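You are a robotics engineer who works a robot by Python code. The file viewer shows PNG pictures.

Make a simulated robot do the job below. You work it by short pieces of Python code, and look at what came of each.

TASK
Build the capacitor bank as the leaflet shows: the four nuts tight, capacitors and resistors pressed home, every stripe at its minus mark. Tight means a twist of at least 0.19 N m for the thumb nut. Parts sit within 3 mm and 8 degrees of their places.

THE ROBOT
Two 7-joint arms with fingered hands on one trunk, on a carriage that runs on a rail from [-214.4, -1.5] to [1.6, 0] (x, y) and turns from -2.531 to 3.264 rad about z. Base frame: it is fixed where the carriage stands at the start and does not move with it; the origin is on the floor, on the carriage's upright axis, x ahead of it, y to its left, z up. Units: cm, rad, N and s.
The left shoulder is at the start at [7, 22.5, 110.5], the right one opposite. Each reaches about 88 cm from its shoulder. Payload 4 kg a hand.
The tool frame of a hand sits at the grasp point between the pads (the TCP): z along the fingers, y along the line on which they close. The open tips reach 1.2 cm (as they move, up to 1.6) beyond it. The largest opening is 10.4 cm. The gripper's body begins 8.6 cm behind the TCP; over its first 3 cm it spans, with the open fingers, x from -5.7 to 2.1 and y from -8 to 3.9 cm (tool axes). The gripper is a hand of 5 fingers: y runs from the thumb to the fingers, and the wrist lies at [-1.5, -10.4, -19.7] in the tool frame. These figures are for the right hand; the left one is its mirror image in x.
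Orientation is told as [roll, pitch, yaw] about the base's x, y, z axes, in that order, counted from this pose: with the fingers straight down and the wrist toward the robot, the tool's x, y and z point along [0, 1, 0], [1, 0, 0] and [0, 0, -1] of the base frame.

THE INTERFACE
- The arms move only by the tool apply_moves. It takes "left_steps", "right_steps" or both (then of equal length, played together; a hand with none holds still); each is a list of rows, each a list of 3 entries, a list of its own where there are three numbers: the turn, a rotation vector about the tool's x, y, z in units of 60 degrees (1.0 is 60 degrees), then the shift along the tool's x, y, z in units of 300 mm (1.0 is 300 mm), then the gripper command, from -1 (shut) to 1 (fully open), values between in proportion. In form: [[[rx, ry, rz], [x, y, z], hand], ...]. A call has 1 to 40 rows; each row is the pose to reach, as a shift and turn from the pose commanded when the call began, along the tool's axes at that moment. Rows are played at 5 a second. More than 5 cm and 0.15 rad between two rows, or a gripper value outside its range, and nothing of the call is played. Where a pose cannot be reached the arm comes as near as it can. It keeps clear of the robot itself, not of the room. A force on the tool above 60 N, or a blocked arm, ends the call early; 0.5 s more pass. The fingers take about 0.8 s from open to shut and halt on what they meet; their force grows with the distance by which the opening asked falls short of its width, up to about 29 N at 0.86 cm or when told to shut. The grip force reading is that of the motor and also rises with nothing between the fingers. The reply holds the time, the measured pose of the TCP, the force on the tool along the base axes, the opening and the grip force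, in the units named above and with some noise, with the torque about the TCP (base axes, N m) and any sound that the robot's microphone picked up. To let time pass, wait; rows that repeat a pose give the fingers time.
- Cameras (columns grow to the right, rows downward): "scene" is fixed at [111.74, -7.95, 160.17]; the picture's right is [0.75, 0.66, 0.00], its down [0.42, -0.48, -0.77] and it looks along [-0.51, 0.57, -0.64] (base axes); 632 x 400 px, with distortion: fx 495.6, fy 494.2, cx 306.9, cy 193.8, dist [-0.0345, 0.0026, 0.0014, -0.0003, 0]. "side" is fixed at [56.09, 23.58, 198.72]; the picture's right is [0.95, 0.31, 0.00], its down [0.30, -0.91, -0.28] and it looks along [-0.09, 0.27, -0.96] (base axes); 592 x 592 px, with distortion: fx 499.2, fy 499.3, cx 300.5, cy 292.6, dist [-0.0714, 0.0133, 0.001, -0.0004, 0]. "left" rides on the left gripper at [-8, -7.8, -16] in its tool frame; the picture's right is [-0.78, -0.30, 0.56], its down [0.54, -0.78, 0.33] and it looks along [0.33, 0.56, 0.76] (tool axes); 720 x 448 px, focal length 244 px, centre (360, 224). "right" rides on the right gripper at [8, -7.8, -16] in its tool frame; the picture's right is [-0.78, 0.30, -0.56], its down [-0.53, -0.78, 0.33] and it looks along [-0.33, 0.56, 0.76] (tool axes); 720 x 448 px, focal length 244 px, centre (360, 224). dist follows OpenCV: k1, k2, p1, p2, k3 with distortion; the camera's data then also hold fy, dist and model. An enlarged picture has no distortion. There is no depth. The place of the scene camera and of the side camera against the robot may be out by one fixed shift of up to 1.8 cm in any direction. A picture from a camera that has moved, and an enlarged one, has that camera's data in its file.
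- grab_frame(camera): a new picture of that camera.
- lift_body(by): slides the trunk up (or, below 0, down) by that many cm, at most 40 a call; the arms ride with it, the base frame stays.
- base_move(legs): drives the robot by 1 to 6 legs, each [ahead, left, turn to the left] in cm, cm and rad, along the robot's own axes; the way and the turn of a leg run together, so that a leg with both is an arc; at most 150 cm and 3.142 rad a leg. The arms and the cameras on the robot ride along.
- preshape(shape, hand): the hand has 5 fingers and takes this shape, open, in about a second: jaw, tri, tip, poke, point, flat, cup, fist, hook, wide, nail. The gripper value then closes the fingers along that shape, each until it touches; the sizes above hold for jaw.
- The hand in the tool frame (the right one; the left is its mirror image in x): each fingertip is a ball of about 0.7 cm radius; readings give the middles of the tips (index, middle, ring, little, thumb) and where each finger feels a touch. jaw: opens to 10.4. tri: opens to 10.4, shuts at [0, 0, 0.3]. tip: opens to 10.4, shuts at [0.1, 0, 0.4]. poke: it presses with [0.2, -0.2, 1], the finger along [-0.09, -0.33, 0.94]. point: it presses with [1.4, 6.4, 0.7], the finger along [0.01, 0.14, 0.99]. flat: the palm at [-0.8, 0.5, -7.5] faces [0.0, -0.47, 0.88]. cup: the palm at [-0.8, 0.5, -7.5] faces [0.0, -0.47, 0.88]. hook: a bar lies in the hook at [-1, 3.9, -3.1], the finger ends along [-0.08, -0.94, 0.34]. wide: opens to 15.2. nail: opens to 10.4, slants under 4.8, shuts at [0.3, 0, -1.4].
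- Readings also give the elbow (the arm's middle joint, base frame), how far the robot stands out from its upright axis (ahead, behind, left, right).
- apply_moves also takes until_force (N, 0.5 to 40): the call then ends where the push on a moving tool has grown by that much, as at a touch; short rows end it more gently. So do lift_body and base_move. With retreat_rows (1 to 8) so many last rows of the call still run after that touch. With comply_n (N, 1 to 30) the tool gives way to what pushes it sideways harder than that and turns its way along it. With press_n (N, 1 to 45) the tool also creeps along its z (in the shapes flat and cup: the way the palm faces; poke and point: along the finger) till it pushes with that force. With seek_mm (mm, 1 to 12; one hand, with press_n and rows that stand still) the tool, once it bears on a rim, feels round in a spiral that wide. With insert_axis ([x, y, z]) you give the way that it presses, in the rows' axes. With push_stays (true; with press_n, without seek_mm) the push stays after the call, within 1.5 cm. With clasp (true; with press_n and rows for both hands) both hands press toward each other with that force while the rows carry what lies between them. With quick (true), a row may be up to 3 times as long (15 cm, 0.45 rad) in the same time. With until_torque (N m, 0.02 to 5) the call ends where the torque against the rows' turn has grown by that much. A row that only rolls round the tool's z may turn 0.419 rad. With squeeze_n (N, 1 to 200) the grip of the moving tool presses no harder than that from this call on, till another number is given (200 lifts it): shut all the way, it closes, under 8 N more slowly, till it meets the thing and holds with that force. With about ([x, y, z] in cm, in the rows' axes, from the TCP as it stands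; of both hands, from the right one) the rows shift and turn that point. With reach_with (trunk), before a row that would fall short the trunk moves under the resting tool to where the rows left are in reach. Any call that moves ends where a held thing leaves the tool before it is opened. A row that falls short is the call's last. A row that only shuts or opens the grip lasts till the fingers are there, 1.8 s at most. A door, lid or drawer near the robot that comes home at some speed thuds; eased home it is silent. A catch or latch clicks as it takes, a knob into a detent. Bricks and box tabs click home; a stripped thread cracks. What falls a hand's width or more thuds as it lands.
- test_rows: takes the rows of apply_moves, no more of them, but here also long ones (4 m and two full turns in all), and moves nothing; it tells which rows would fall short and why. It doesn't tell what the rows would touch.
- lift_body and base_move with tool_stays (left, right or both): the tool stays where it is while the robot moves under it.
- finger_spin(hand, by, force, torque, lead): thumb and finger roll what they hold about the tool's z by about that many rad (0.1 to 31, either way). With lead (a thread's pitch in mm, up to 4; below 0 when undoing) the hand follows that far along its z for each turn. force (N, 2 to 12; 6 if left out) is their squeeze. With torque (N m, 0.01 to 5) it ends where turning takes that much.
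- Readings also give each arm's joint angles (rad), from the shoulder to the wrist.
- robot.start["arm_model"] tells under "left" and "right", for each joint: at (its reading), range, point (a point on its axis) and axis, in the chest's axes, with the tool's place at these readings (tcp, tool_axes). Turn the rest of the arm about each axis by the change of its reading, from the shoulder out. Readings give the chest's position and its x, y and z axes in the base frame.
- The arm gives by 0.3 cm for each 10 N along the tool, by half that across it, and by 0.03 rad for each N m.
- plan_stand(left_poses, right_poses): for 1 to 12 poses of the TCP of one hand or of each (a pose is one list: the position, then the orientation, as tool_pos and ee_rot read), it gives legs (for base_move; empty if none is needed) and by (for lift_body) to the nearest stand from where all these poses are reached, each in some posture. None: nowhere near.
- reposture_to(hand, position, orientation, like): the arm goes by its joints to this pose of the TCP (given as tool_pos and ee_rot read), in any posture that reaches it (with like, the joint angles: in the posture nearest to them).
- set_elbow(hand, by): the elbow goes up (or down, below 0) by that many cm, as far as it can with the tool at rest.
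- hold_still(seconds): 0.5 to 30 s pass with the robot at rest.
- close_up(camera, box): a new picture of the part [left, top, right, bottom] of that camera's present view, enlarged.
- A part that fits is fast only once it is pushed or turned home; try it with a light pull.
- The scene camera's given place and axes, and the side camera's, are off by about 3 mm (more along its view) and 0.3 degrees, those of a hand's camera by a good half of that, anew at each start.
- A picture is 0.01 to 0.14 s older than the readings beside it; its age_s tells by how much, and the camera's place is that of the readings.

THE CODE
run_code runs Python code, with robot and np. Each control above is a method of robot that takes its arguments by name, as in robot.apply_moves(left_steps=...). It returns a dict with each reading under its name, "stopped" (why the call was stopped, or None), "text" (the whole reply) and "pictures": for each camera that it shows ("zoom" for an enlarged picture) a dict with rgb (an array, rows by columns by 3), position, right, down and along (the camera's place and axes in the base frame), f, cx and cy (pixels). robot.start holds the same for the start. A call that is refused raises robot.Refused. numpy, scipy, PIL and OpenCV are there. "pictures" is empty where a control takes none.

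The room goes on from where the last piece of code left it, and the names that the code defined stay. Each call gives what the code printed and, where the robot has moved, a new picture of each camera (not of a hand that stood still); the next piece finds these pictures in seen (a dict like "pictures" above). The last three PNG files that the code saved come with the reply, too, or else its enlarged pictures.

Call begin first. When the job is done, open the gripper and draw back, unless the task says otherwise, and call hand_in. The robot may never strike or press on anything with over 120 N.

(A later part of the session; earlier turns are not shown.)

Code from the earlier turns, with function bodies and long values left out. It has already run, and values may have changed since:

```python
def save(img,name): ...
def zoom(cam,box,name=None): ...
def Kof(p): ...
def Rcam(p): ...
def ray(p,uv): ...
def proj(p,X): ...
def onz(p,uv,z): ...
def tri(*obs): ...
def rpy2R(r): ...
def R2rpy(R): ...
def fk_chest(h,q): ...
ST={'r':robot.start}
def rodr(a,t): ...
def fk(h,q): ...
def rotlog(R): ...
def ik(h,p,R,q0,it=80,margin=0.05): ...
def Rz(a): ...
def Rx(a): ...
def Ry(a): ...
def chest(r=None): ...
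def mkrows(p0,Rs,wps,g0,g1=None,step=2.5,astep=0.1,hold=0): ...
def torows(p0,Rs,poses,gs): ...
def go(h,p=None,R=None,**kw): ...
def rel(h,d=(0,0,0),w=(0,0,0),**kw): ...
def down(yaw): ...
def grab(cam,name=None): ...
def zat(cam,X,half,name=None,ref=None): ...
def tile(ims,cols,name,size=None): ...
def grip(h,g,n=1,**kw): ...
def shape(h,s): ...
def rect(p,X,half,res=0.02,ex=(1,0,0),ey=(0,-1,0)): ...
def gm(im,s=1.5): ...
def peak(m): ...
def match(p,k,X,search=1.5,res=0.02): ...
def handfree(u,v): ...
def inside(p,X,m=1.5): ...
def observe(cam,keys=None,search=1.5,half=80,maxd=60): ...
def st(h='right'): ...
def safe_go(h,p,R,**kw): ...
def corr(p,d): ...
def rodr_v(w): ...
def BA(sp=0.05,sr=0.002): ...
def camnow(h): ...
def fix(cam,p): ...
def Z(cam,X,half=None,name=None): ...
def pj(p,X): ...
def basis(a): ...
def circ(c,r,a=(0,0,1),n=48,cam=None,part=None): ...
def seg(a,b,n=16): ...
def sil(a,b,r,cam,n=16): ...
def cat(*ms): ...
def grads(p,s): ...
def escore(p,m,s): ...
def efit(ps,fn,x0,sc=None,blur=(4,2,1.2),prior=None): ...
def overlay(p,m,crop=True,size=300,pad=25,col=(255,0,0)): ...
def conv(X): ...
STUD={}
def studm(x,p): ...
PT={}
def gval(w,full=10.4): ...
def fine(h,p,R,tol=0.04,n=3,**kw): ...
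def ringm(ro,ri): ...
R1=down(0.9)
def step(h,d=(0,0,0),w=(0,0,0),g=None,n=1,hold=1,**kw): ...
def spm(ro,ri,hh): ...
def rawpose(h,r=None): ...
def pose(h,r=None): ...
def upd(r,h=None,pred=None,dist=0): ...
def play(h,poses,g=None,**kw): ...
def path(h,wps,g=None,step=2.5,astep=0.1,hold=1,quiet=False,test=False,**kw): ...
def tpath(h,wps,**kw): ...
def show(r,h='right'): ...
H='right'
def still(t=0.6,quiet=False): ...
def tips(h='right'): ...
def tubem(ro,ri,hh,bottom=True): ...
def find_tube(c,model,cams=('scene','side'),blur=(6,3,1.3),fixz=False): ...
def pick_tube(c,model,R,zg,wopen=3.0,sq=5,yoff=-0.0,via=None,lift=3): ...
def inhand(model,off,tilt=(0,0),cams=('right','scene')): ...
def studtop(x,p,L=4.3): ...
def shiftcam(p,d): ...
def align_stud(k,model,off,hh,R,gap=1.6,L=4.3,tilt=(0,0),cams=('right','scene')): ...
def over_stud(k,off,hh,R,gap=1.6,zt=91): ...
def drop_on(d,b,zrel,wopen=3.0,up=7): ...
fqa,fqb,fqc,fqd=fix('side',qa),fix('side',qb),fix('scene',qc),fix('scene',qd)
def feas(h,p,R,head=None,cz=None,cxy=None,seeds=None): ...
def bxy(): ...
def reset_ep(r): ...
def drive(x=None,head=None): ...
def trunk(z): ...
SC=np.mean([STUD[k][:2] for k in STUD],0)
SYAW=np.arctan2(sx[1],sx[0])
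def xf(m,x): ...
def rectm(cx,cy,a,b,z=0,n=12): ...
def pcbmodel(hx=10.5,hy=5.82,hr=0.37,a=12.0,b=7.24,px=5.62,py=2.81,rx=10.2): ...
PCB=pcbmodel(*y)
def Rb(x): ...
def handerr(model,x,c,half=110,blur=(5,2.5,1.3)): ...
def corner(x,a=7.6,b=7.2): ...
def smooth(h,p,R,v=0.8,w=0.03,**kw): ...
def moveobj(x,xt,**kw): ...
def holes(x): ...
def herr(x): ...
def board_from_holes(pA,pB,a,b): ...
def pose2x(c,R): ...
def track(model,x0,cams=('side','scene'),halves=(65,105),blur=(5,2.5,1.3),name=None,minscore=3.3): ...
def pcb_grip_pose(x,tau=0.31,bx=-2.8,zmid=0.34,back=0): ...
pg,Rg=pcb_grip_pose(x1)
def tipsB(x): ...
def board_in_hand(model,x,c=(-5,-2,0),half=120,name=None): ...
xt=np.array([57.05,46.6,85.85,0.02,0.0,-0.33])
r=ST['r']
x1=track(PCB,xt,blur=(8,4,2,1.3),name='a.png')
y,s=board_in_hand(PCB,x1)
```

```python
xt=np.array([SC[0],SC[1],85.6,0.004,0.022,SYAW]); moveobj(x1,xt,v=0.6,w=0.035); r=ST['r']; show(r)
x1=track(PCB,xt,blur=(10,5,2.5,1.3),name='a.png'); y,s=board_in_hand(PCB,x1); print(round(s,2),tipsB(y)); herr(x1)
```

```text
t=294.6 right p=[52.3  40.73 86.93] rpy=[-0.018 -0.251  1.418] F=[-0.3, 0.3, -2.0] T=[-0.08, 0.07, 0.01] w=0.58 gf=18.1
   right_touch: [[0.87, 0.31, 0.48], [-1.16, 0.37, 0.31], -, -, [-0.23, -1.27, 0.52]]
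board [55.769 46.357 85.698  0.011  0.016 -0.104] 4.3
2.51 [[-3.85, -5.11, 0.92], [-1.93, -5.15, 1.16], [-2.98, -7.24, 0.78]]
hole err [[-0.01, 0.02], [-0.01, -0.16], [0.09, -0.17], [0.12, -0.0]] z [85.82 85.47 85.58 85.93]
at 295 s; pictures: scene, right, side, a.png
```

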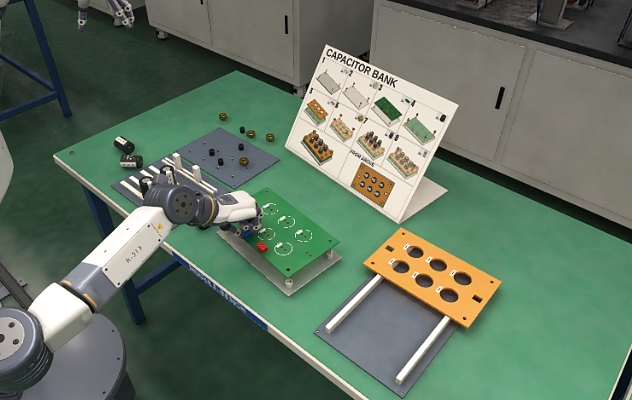

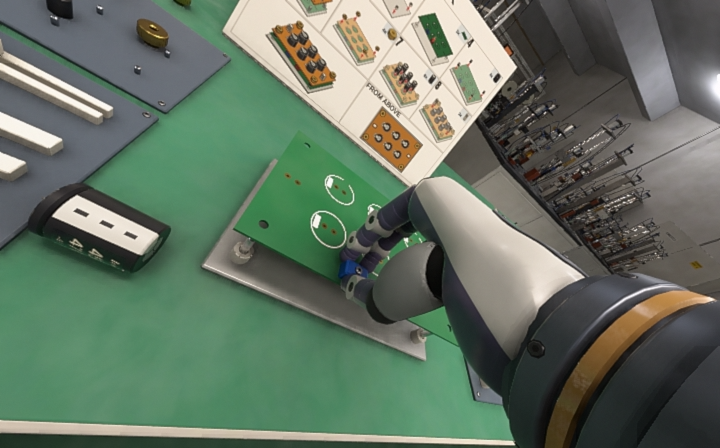

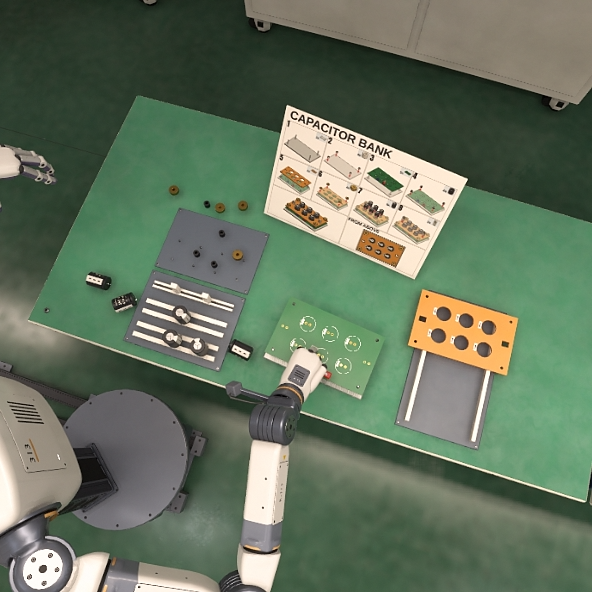

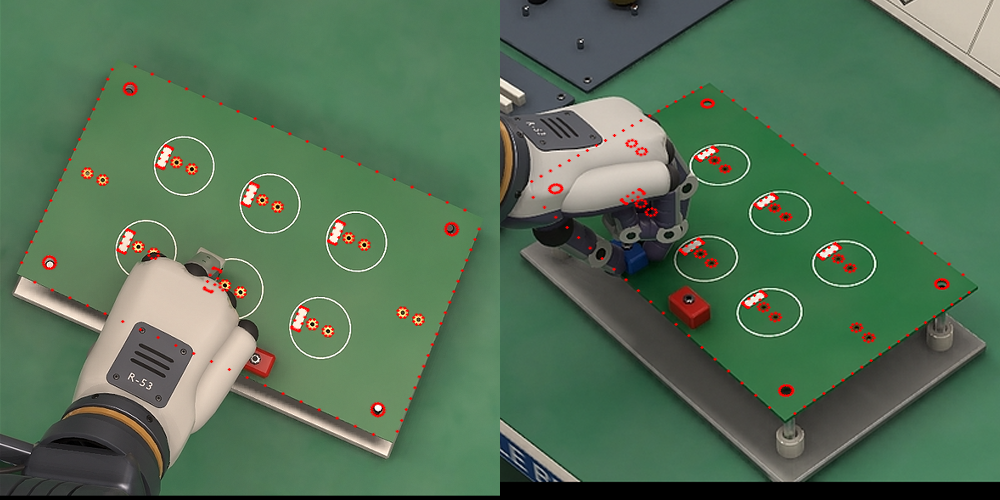

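```python
xt=np.array([SC[0],SC[1],85.5,0.003,0.004,SYAW]); moveobj(x1,xt,v=0.3,w=0.02)
r=step(H,[0,0,-0.75],n=5,until_force=3); show(r)
x1=track(PCB,xt+[0,0,-0.6,0,0,0],blur=(8,4,2,1.3),name='a.png'); herr(x1)
```

```text
t=297.1 right p=[52.13 40.88 85.89] rpy=[-0.028 -0.249  1.433] F=[0.3, -0.4, -2.4] T=[-0.16, 0.01, -0.01] w=0.58 gf=17.9
   right_touch: [[0.92, 0.27, 0.39], [-1.16, 0.43, 0.24], -, -, [-0.19, -1.15, 0.5]]
board [55.65  46.486 84.71   0.016  0.024 -0.093] 4.29
hole err [[-0.07, 0.03], [-0.05, 0.08], [-0.08, 0.08], [-0.07, 0.01]] z [84.89 84.36 84.53 85.06]
at 297 s; pictures: scene, right, side, a.png
```

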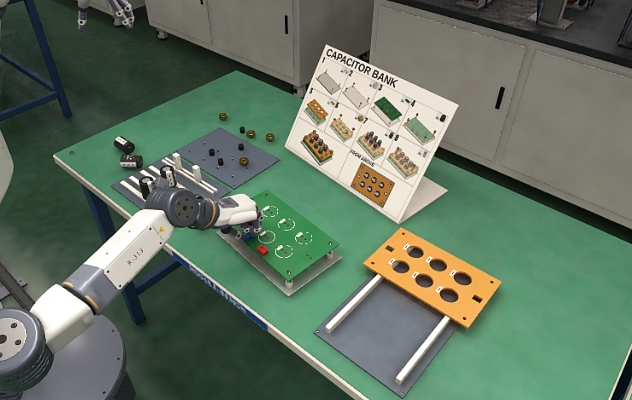

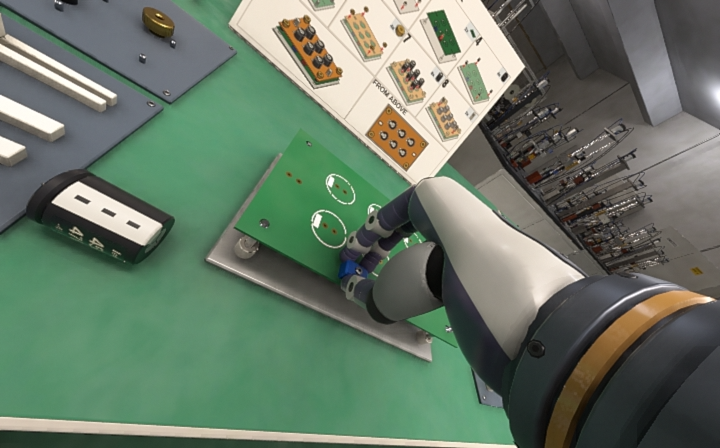

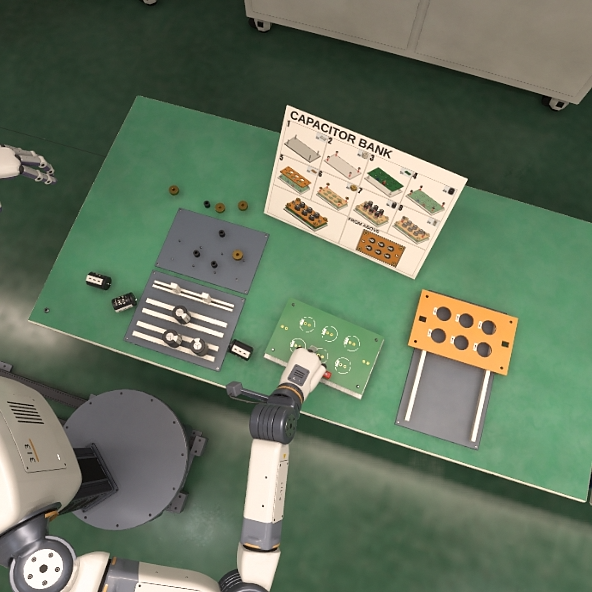

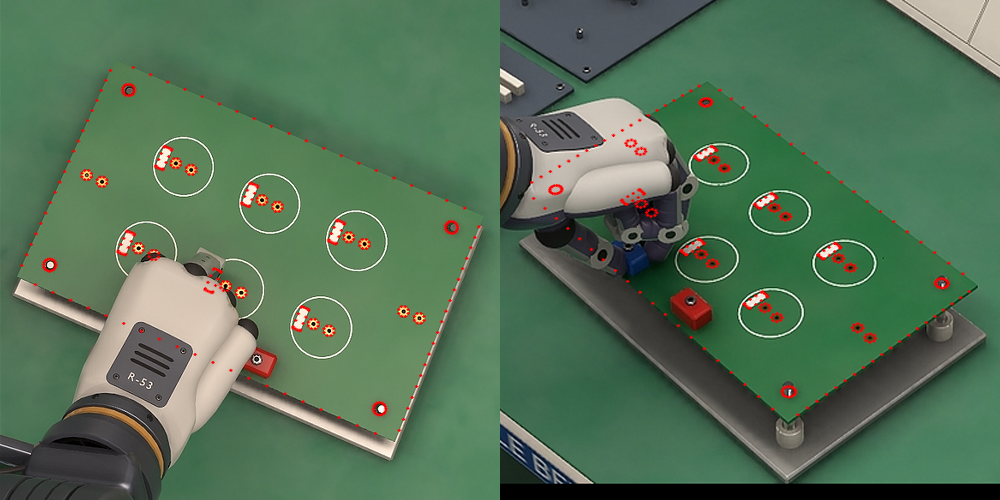

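```python
r=step(H,[0.05,-0.04,-1.0],w=[-0.012,-0.012,0],n=5,until_force=3); show(r)
if not r['stopped']:
    r=step(H,[0,0,-1.7],n=9,until_force=3); show(r)
p,_=pose(H)
x1=track(PCB,np.array([SC[0],SC[1],max(82,p[2]-1.2),0,0,SYAW]),blur=(8,4,2,1.3),name='a.png'); herr(x1)
```

```text
t=298.5 right p=[52.36 40.69 85.06] rpy=[-0.046 -0.238  1.436] F=[-1.1, -0.7, -1.6] T=[-0.09, 0.04, 0.01] w=0.58 gf=17.6
   right_touch: [[0.89, 0.33, 0.4], [-1.1, 0.38, 0.36], -, -, [-0.23, -1.18, 0.45]]
t=300.7 right p=[52.22 40.67 83.33] rpy=[-0.048 -0.238  1.436] F=[0.0, -1.0, -1.2] T=[-0.08, 0.0, -0.02] w=0.58 gf=18.0
   right_touch: [[0.9, 0.2, 0.33], [-1.12, 0.4, 0.35], -, -, [-0.31, -1.23, 0.5]]
board [55.738 46.417 82.121  0.006 -0.001 -0.089] 4.23
hole err [[0.03, -0.08], [0.06, 0.04], [-0.01, 0.05], [-0.02, -0.09]] z [82.09 82.09 82.15 82.15]
at 301 s; pictures: scene, right, side, a.png
```

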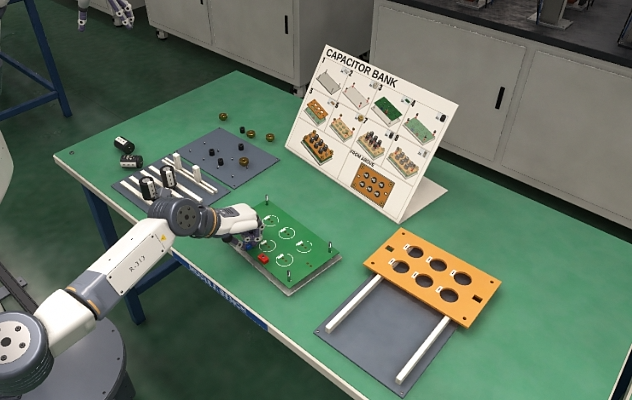

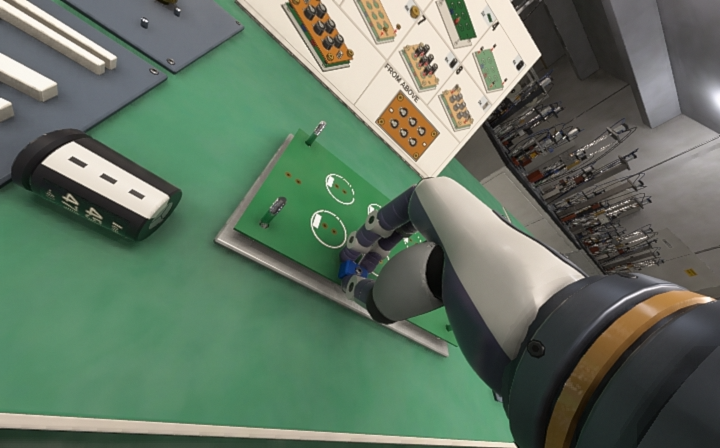

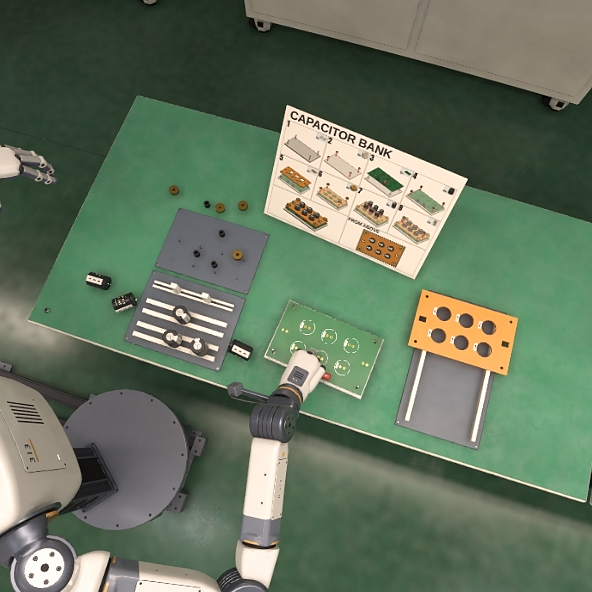

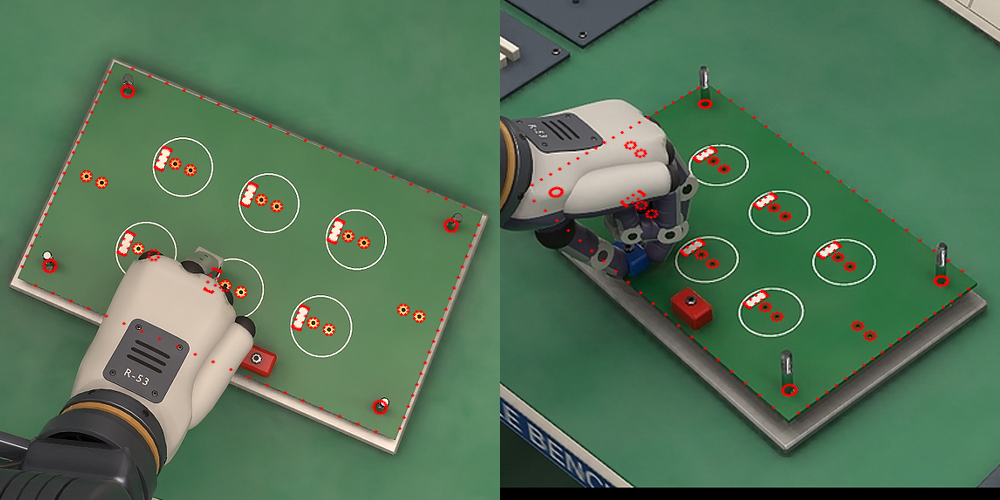

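```python
r=step(H,[0,0.03,-0.15],n=2,until_force=3); grip(H,gval(3.0),n=3); step(H,[0,-0.5,6],n=5)
tpath(H,[([70,25,102],down(0.9))],quiet=True); shape(H,'tip')
xp=track(PCB,np.array([SC[0],SC[1],82.0,0,0,SYAW]),name='a.png'); herr(xp)
ims=[];BS={}
for k in ['b0','b1','b2','b3']:
    ps=[Z(c,PT[k]) for c in('side','scene')]
    x,s=efit(ps,lambda x,p:tubem(x[3],0.35,x[4])(x[:3],p),[*PT[k],0.72,1.55],blur=(3,1.5,1)); print(k,x,s); BS[k]=x[:3]
    ims+=[overlay(p,tubem(x[3],0.35,x[4])(x[:3],p),size=200) for p in ps]
def nutm(ro=1.25,hh=0.9,ri=0.3):
    return tubem(ro,ri,hh)
NU={}
for k in ['n0','n1','n2','n3']:
    ps=[Z(c,PT[k]) for c in('side','scene')]
    x,s=efit(ps,lambda x,p:tubem(x[3],0.33,x[4])(x[:3],p),[*PT[k],1.28,0.95],blur=(3,1.5,1)); print(k,x,s); NU[k]=x[:3]
    ims+=[overlay(p,tubem(x[3],0.33,x[4])(x[:3],p),size=200) for p in ps]
tile(ims,4,'b.png')
PEG=np.array([onz(fqb,uv,80.9) for uv in [(127,311),(217,338),(307,366),(398,393),(95,387),(186,415),(276,443),(368,471)]]); print(PEG)
```

```text
board [55.749 46.492 82.065  0.    -0.001 -0.095] 4.1
hole err [[0.01, 0.07], [0.03, 0.05], [0.03, 0.05], [0.04, 0.05]] z [82.05 82.08 82.08 82.05]
b0 [15.422 73.088 81.356  0.743  1.571] 5.094321443402599
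b1 [22.227 66.361 81.902  0.741  1.577] 4.909298565964093
b2 [18.108 59.264 81.899  0.744  1.57 ] 4.97324273287826
b3 [23.325 57.969 81.888  0.741  1.576] 4.8333779863004604
n0 [ 5.731 74.069 81.462  1.265  1.02 ] 4.158249689546151
n1 [19.181 72.999 81.444  1.268  1.015] 4.167084674918319
n2 [24.622 75.382 81.487  1.267  1.018] 4.025980052810099
n3 [28.196 61.941 81.985  1.258  1.036] 4.11194346016249
[[12.57  61.234 80.9  ]
 [18.383 61.294 80.9  ]
 [24.173 61.293 80.9  ]
 [29.953 61.371 80.9  ]
 [12.592 56.091 80.9  ]
 [18.42  56.129 80.9  ]
 [24.146 56.148 80.9  ]
 [29.94  56.204 80.9  ]]
at 321 s; pictures: scene, right, side, a.png, b.png
```

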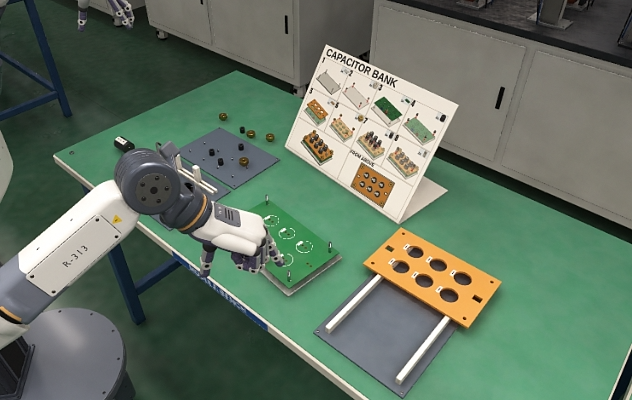

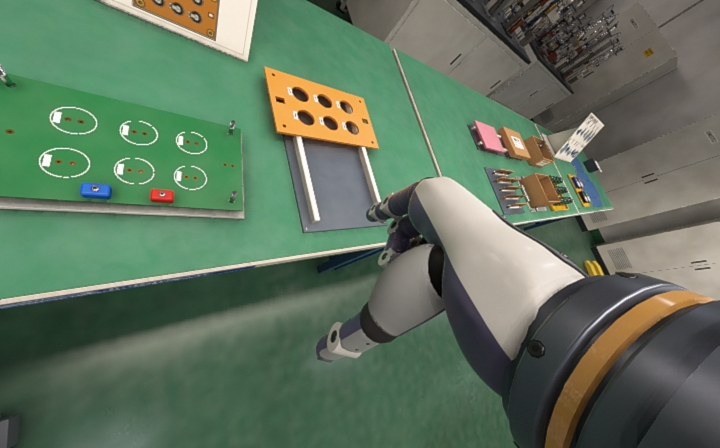

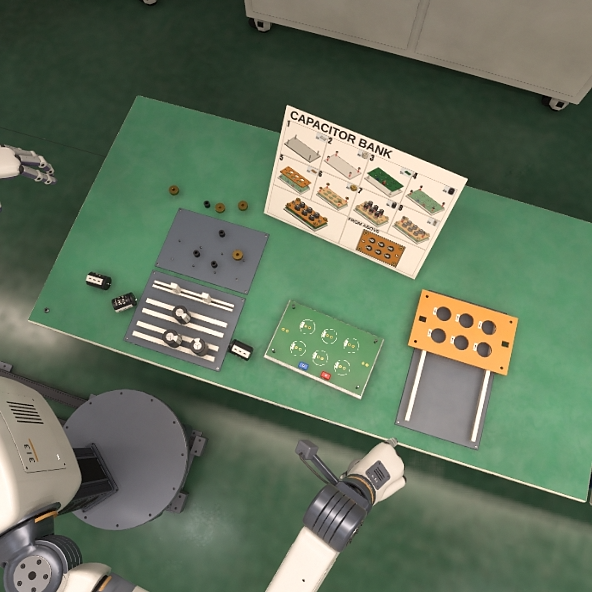

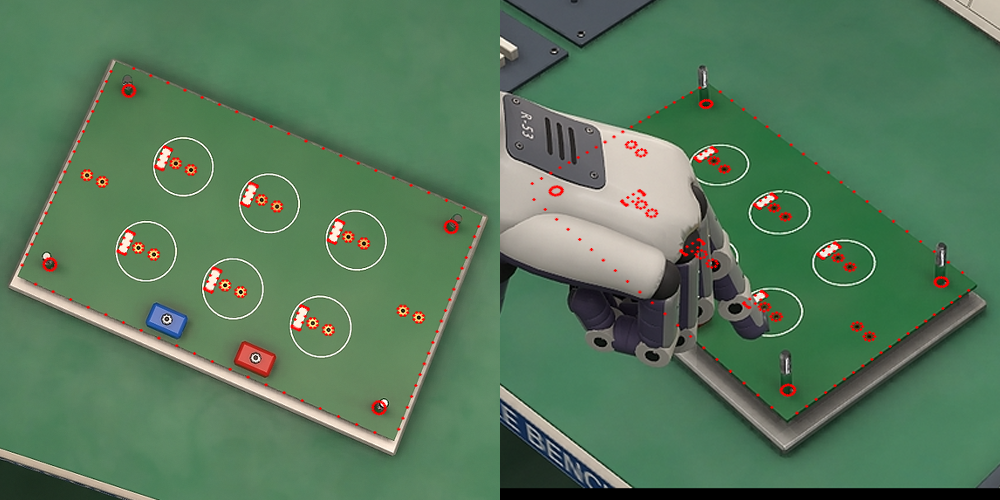

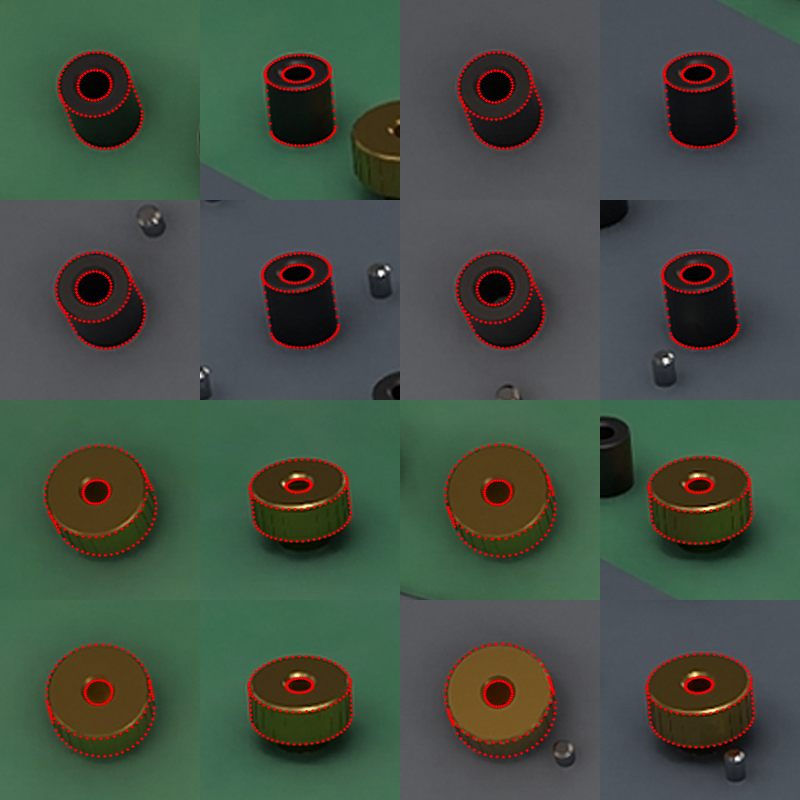

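```python
T=[(BS['b0'],0.9),(BS['b1'],0.9),(BS['b2'],0.65),(BS['b3'],0.9)]+[(np.r_[STUD[k][:2],86],0.9) for k in STUD]
for bx in [-5,-12]:
  for hd in [1.5,1.7]:
    for cz in [112,120]:
        a=[feas('right',p,down(y),hd,cz,(bx,0),seeds=[[1.2,1.3,-0.9,1.5,1.2,-1.3,0.5],[1.8,1.0,-1.6,1.8,1.0,-1.3,0.8]]) for p,y in T]
        print(bx,hd,cz,[None if o is None else o[0] for o in a])
```

```text
-5 1.5 112 [0.67, 0.67, 0.35, 0.57, 0.37, 0.76, 1.07, 0.84]
-5 1.5 120 [0.61, 0.79, 0.47, 0.68, 0.45, 0.83, 1.04, 0.93]
-5 1.7 112 [0.67, 0.64, 0.33, 0.56, 0.29, 0.64, 0.88, 0.55]
-5 1.7 120 [0.8, 0.77, 0.45, 0.67, 0.38, 0.72, 0.98, 0.68]
-12 1.5 112 [0.8, 0.77, 0.45, 0.69, 0.54, 0.88, 0.73, 0.93]
-12 1.5 120 [0.74, 0.85, 0.57, 0.81, 0.62, 1.0, 0.59, 1.02]
-12 1.7 112 [0.75, 0.75, 0.44, 0.6, 0.48, 0.82, 0.84, 0.65]
-12 1.7 120 [0.86, 0.82, 0.57, 0.7, 0.56, 0.89, 0.72, 0.77]
at 321 s; pictures: none, as the robot has not moved
```

```python
go(H,[60,15,104],down(0.6),quiet=True,g=gval(2.9))
trunk(118); drive(-12,1.5); show(ST['r'])
BSP=tubem(0.742,0.35,1.58)
def pick_tube(c,model,R,zg,wopen=2.9,sq=5,yoff=-0.15,lift=3,zt=91):
    c=np.array(c,float); p,Rr=pose(H); zt=max(p[2],zt) if p[2]<100 else zt
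    wps=[([p[0],p[1],max(zt,p[2])],Rr),([c[0],c[1],zt],R),([c[0],c[1],zg+2.2],R)]
    r=tpath(H,wps,g=gval(wopen),quiet=True)
    assert not r['stopped']
    x,s,ims=find_tube(c,model,('right',),blur=(8,3,1.5),fixz=True); print('seen',x-c,round(s,2))
    if np.linalg.norm(x-c)>0.4 or s<2.5: tile(ims,1,'a.png'); raise RuntimeError('bad sight')
    t=np.array([x[0],x[1],zg])-R@[0.05,yoff,0]
    r=go(H,t,R,step=0.4,quiet=True,until_force=3)
    assert not r['stopped']
    grip(H,-1,squeeze_n=sq); r=still(0.5,True)
    r=step(H,[0,0,lift],n=5); show(r); print(tips()[[0,4]].tolist()); assert not r['stopped']
    return ims
ims=pick_tube(BS['b1'],BSP,R1,81.85); st()
off,x,i2=inhand(BSP,[0.05,-0.15,-0.05]); tile(ims+i2,3,'a.png')
```

```text
chest [  1.48   0.04 117.36] None
base [-11.78   -0.05    1.491] None
t=329.9 right p=[ 28.2   45.19 111.83] rpy=[0.    0.    1.189] F=[0.2, -0.1, 0.0] T=[-0.02, 0.01, 0.0] w=2.95 gf=0.0
seen [ 0.167 -0.051  0.   ] 4.3
t=338.9 right p=[22.39 66.38 84.98] rpy=[0.002 0.    0.899] F=[-0.7, 0.1, 0.2] T=[0.0, 0.02, 0.0] w=0.79 gf=5.0
   right_touch: [[0.15, 0.71, 0.36], -, -, -, [0.04, -0.88, 0.33]]
[[0.09, 1.06, 0.38], [-0.03, -1.46, 0.31]]
   q [1.187, 0.675, -1.326, 1.358, 0.651, -1.323, 1.349] elbow [32.78, 29.14, 107.49] chest [-11.97, 0.0, 117.27]
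in hand [ 0.092 -0.057  0.064] tilt [0.004 0.02 ] 4.04
at 339 s; pictures: scene, right, left, side, a.png
```

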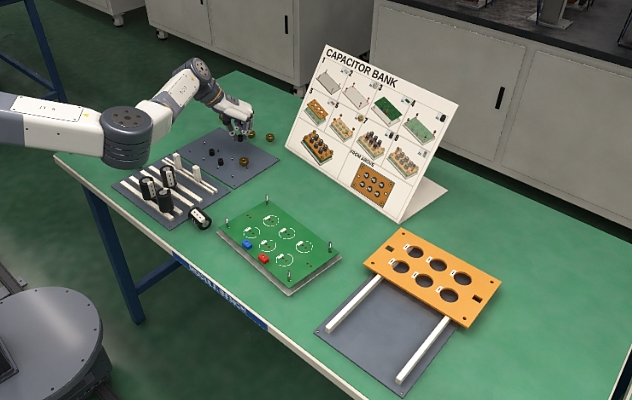

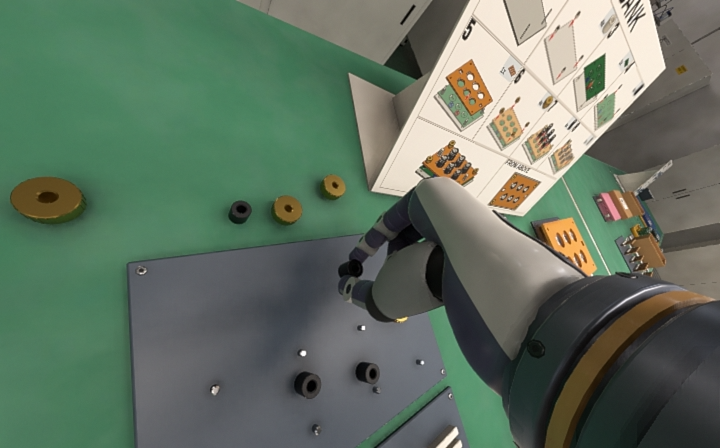

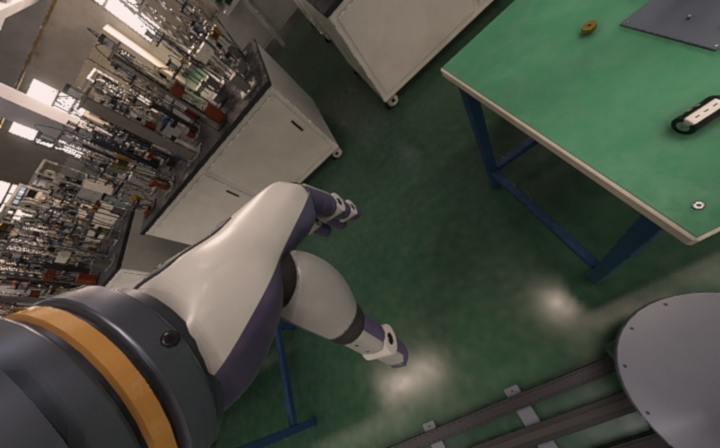

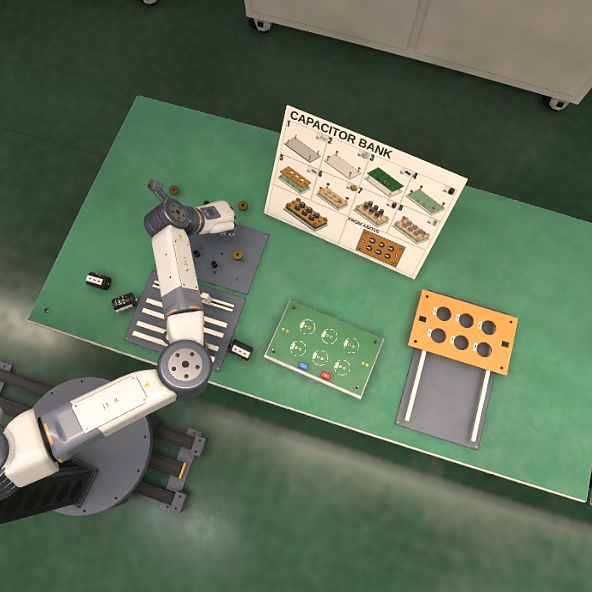

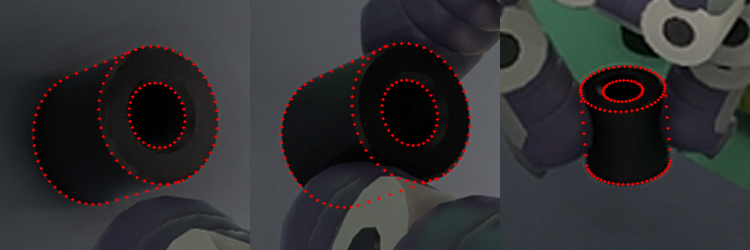

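```python
def place_black(k,off,ims):
    over_stud(k,off,1.58,R1,zt=92,gap=1.8)
    d,b,x,i3=align_stud(k,BSP,off,1.58,R1,L=2.9); ims+=i3; tile(ims,4,'a.png')
    if np.linalg.norm(d)>0.3 or np.hypot(*x[3:5])>0.12: raise RuntimeError('check')
    if not drop_on(d,b,82.3,up=7): raise RuntimeError('stopped')
ims=[]
place_black('BR',off,ims)
pick_tube(BS['b3'],BSP,R1,81.85); off,x,i2=inhand(BSP,[0.05,-0.15,0.0])
place_black('BL',off,ims)
```

```text
stud in hand cam: err [0.043 0.126 0.   ] 3.55
part [66.747 51.261 88.586 -0.008  0.026] 4.07 bottom [66.761 51.221 87.006] corr [-0.022  0.006]
t=349.1 right p=[66.88 51.19 85.62] rpy=[-0.005  0.003  0.9  ] F=[0.3, -0.9, 0.4] T=[-0.03, 0.0, 0.02] w=0.75 gf=4.7
   right_touch: [[0.12, 0.53, 0.43], -, -, -, [0.07, -0.96, 0.39]]
t=351.4 right p=[66.86 51.13 83.91] rpy=[-0.005  0.003  0.9  ] F=[-0.4, -0.1, 0.1] T=[-0.01, 0.01, 0.03] w=0.63 gf=5.1
   right_touch: [[0.08, 0.63, 0.49], -, -, -, [-0.04, -0.83, 0.26]]
seen [ 0.117 -0.133  0.   ] 4.33
t=364.7 right p=[23.52 57.96 84.98] rpy=[-0.005 -0.005  0.9  ] F=[0.1, 0.2, -0.4] T=[0.01, -0.02, 0.02] w=0.63 gf=5.2
   right_touch: [[0.18, 0.51, 0.49], -, -, -, [0.08, -0.95, 0.4]]
[[0.2, 1.05, 0.53], [0.23, -1.48, 0.29]]
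in hand [ 0.099 -0.08   0.002] tilt [0.017 0.004] 3.97
stud in hand cam: err [ 0.145 -0.136  0.   ] 2.32
part [45.914 53.247 88.493  0.107 -0.115] 3.06 bottom [45.747 53.426 86.932] corr [ 0.049 -0.194]
Traceback (most recent call last):
  File "code61", line 10, in <module>
    place_black('BL',off,ims)
    ~~~~~~~~~~~^^^^^^^^^^^^^^
  File "code61", line 5, in place_black
    if np.linalg.norm(d)>0.3 or np.hypot(*x[3:5])>0.12: raise RuntimeError('check')
                                                        ^^^^^^^^^^^^^^^^^^^^^^^^^^^
RuntimeError: check
at 369 s; pictures: scene, right, side, a.png
```

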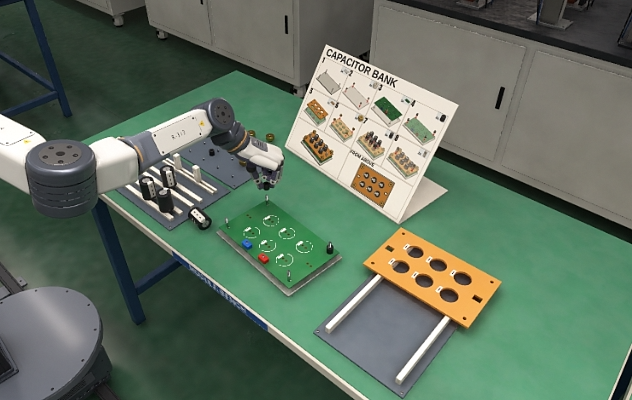

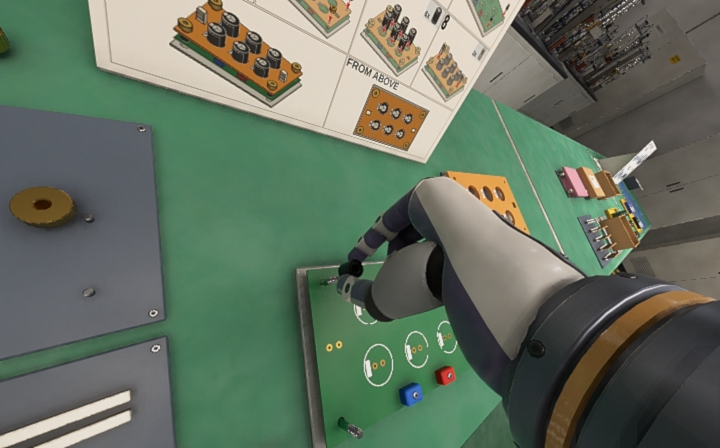

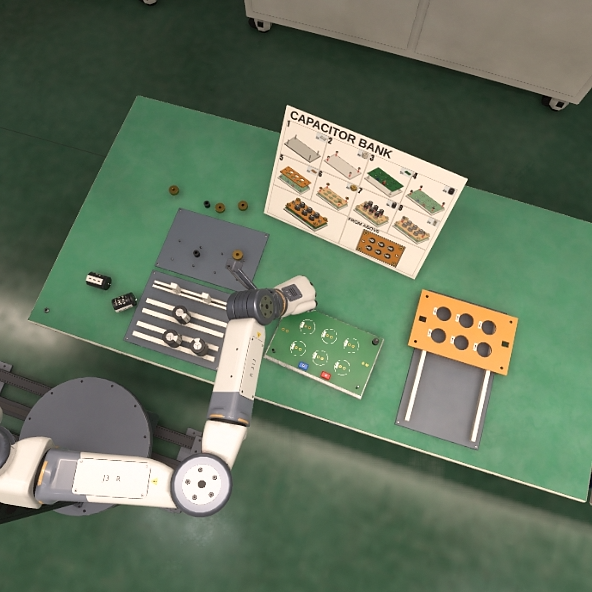

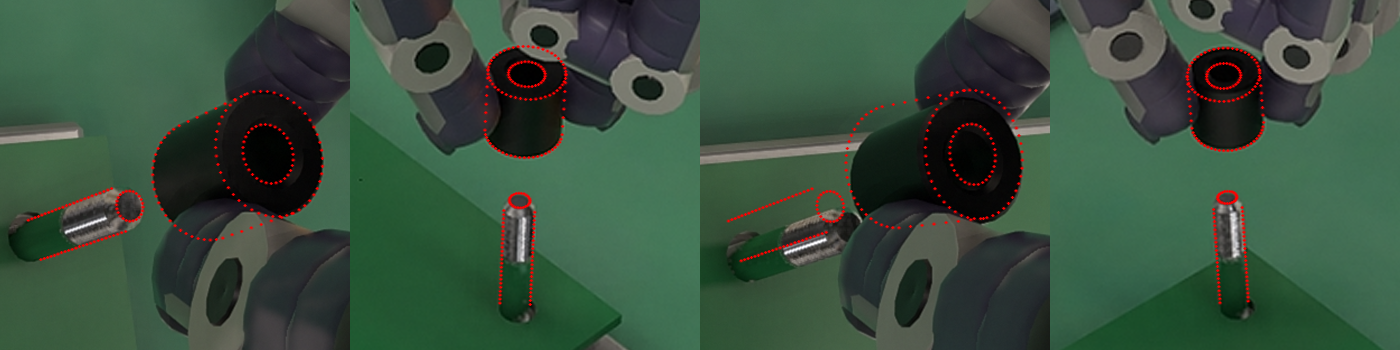

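```python
def gridfit(ps,fn,x0,rad=0.4,st_=0.05,s0=2.5,blur=(2.5,1.3),**kw):
    x0=np.array(x0,float); best=(-1,None)
    for dx in np.arange(-rad,rad+1e-6,st_):
        for dy in np.arange(-rad,rad+1e-6,st_):
            x=x0.copy(); x[:2]+=[dx,dy]; s=sum(escore(p,fn(x,p),s0) for p in ps)
            if s>best[0]: best=(s,x)
    return efit(ps,fn,best[1],blur=blur,**kw)
def align_stud(k,model,off,hh,R,L=4.3,tilt=(0,0),cams=('right','scene')):
    S=STUD[k]; ph=Z('right',[S[0],S[1],85.5])
    y,s=gridfit([ph],lambda y,p:studtop(y,p,L),S[:2]); e=np.r_[S[:2]-y,0]; print('stud in hand cam: err',e,round(s,2))
    shiftcam(ph,e); p,Rr=pose(H); c=p+e+Rr@off
    ps=[ph]+[Z(cm,c) for cm in cams[1:]]
    x,s=efit(ps,model,[*c,*tilt],blur=(4,2.5,1.3),prior=lambda y:0.3*np.sum(((y[:3]-c)/0.3)**2))
    a=np.r_[x[3:5],1]; a/=np.linalg.norm(a); b=x[:3]-a*hh
    d=S[:2]-b[:2]; print('part',x,round(s,2),'bottom',b,'corr',d)
    return d,b,x,[overlay(q,cat(model(x,q),studtop(S,q,L)),size=350) for q in ps]
ims=[]
place_black('BL',off,ims)
pick_tube(BS['b2'],BSP,down(0.65),81.85); off,x,i2=inhand(BSP,[0.05,-0.15,0.0])
place_black('FR',off,ims)
```

```text
stud in hand cam: err [-0.068  0.048  0.   ] 3.87
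part [45.816 53.342 88.383  0.031  0.031] 4.15 bottom [45.766 53.293 86.805] corr [ 0.029 -0.061]
t=373.9 right p=[46.01 53.24 85.54] rpy=[ 0.005 -0.001  0.9  ] F=[-0.8, 0.4, 0.4] T=[0.0, -0.02, 0.0] w=0.68 gf=5.2
   right_touch: [[0.16, 0.43, 0.47], -, -, -, [0.18, -0.81, 0.27]]
t=376.1 right p=[46.06 53.19 84.03] rpy=[ 0.005 -0.001  0.9  ] F=[-0.4, 1.2, -0.2] T=[-0.01, 0.0, 0.01] w=0.75 gf=5.4
   right_touch: [[0.16, 0.55, 0.42], -, -, -, [0.11, -1.0, 0.31]]
seen [ 0.08  -0.104  0.   ] 4.39
t=388.1 right p=[18.46 59.35 84.88] rpy=[-0.003  0.004  0.652] F=[0.6, 0.3, -0.4] T=[-0.02, 0.0, -0.02] w=0.7 gf=4.8
   right_touch: [[0.02, 0.68, 0.39], -, -, -, [0.1, -0.73, 0.25]]
[[0.13, 1.24, 0.5], [0.02, -1.28, 0.26]]
in hand [-0.012  0.092 -0.111] tilt [0.063 0.061] 3.63
stud in hand cam: err [-0.057  0.047  0.   ] 4.04
part [65.389 39.589 88.398  0.012  0.026] 3.26 bottom [65.37  39.549 86.819] corr [0.263 0.1  ]
t=398.7 right p=[65.74 39.59 85.48] rpy=[-0.003 -0.001  0.897] F=[1.3, 0.8, -0.2] T=[-0.01, 0.02, 0.02] w=0.75 gf=4.8
   right_touch: [[0.02, 0.66, 0.5], -, -, -, [0.22, -0.78, 0.47]]
t=400.9 right p=[65.74 39.6  83.86] rpy=[-0.003 -0.001  0.897] F=[-0.8, -0.3, -0.6] T=[-0.01, 0.01, 0.0] w=0.75 gf=4.8
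   right_touch: [[0.18, 0.61, 0.41], -, -, -, [0.26, -0.79, 0.36]]
at 404 s; pictures: scene, right, side, a.png
```

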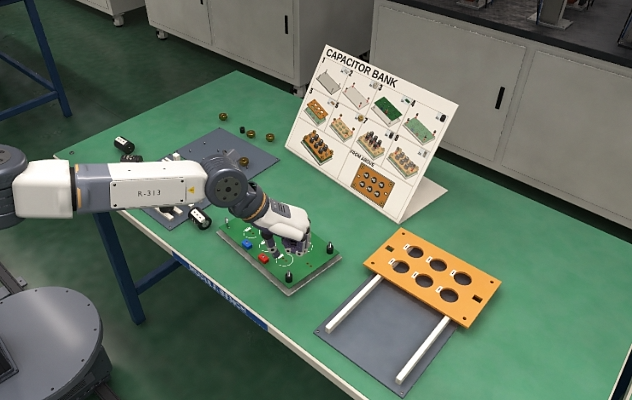

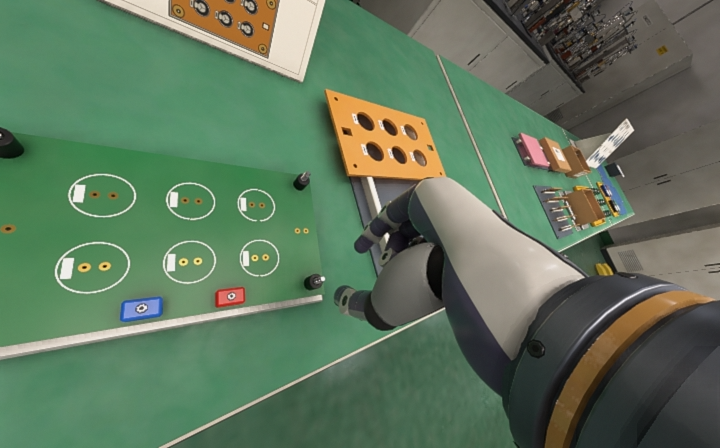

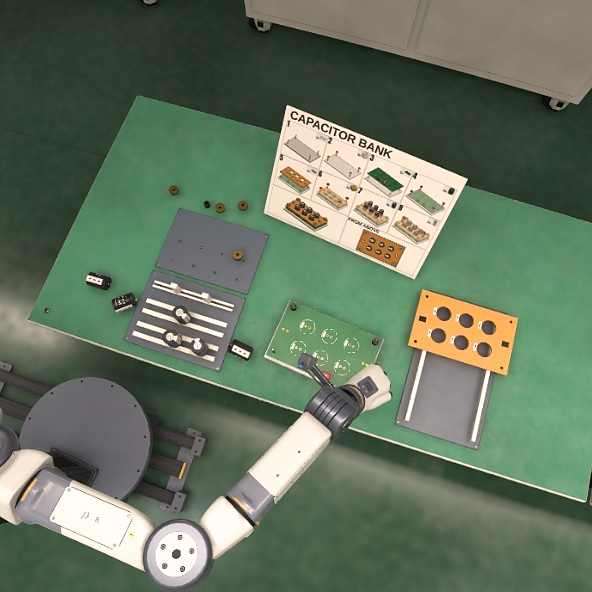

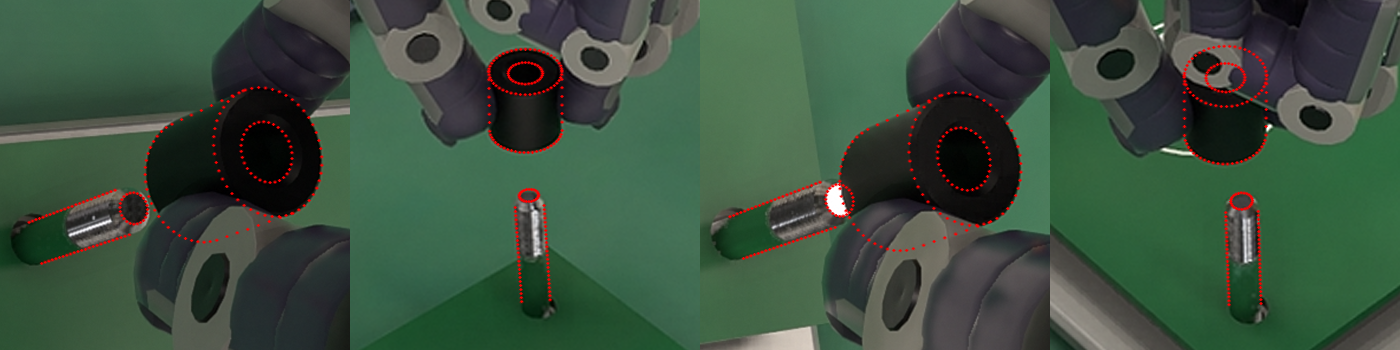

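```python
ims=pick_tube(BS['b0'],BSP,R1,81.42); off,x,i2=inhand(BSP,[0.05,-0.15,0.05])
ims=[]; place_black('FL',off,ims)
tpath(H,[([48,25,100],down(1.0))],quiet=True)
ims=[]
for k in STUD:
    S=STUD[k]; ps=[Z(cam,[S[0],S[1],83]) for cam in['side','scene']]
    x,s2=efit(ps,lambda x,p:cat(circ(x-np.array([0,0,0.03]),0.745),sil(x-np.array([0,0,1.58]),x,0.745,p,8),circ(x-np.array([0,0,1.55]),0.745,cam=p,part='near')),[S[0],S[1],83.65],blur=(3,1.5,1))
    print(k,'spacer',x,x[:2]-S[:2],round(s2,2))
    ims+=[overlay(p,cat(studtop(S,p,1.3),circ(x,0.745)),size=200) for p in ps]
tile(ims,4,'b.png')
```

```text
seen [ 0.112 -0.095  0.   ] 4.1
t=415.5 right p=[15.8  72.96 84.36] rpy=[-0.004 -0.002  0.898] F=[-0.4, 0.4, -0.7] T=[0.01, 0.01, 0.0] w=0.61 gf=2.6
   right_touch: [[0.24, 0.66, 0.51], -, -, -, [0.29, -0.83, 0.45]]
[[0.13, 1.11, 0.41], [0.05, -1.36, 0.38]]
in hand [ 0.32  -0.041 -0.124] tilt [-0.023 -0.013] 3.57
stud in hand cam: err [-0.024  0.092  0.   ] 3.9
part [44.648 41.751 88.384  0.004  0.011] 3.47 bottom [44.643 41.734 86.804] corr [ 0.073 -0.096]
t=425.3 right p=[45.04 41.4  85.4 ] rpy=[-0.004  0.     0.897] F=[0.1, -0.6, 1.0] T=[-0.01, 0.01, -0.01] w=0.53 gf=3.2
   right_touch: [[0.18, 0.57, 0.5], -, -, -, [0.32, -0.79, 0.4]]
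t=427.5 right p=[44.97 41.5  83.85] rpy=[-0.004  0.     0.897] F=[-0.1, -0.3, -0.9] T=[0.04, -0.02, 0.0] w=0.56 gf=2.9
   right_touch: [[0.15, 0.63, 0.49], -, -, -, [0.42, -0.77, 0.43]]
FL spacer [44.672 41.664 83.631] [-0.043  0.026] 4.66
BL spacer [45.779 53.264 83.593] [-0.017  0.032] 4.74
BR spacer [66.772 51.212 83.633] [ 0.034 -0.015] 4.76
FR spacer [65.622 39.671 83.636] [-0.011  0.022] 4.68
at 434 s; pictures: scene, right, side, a.png, b.png
```

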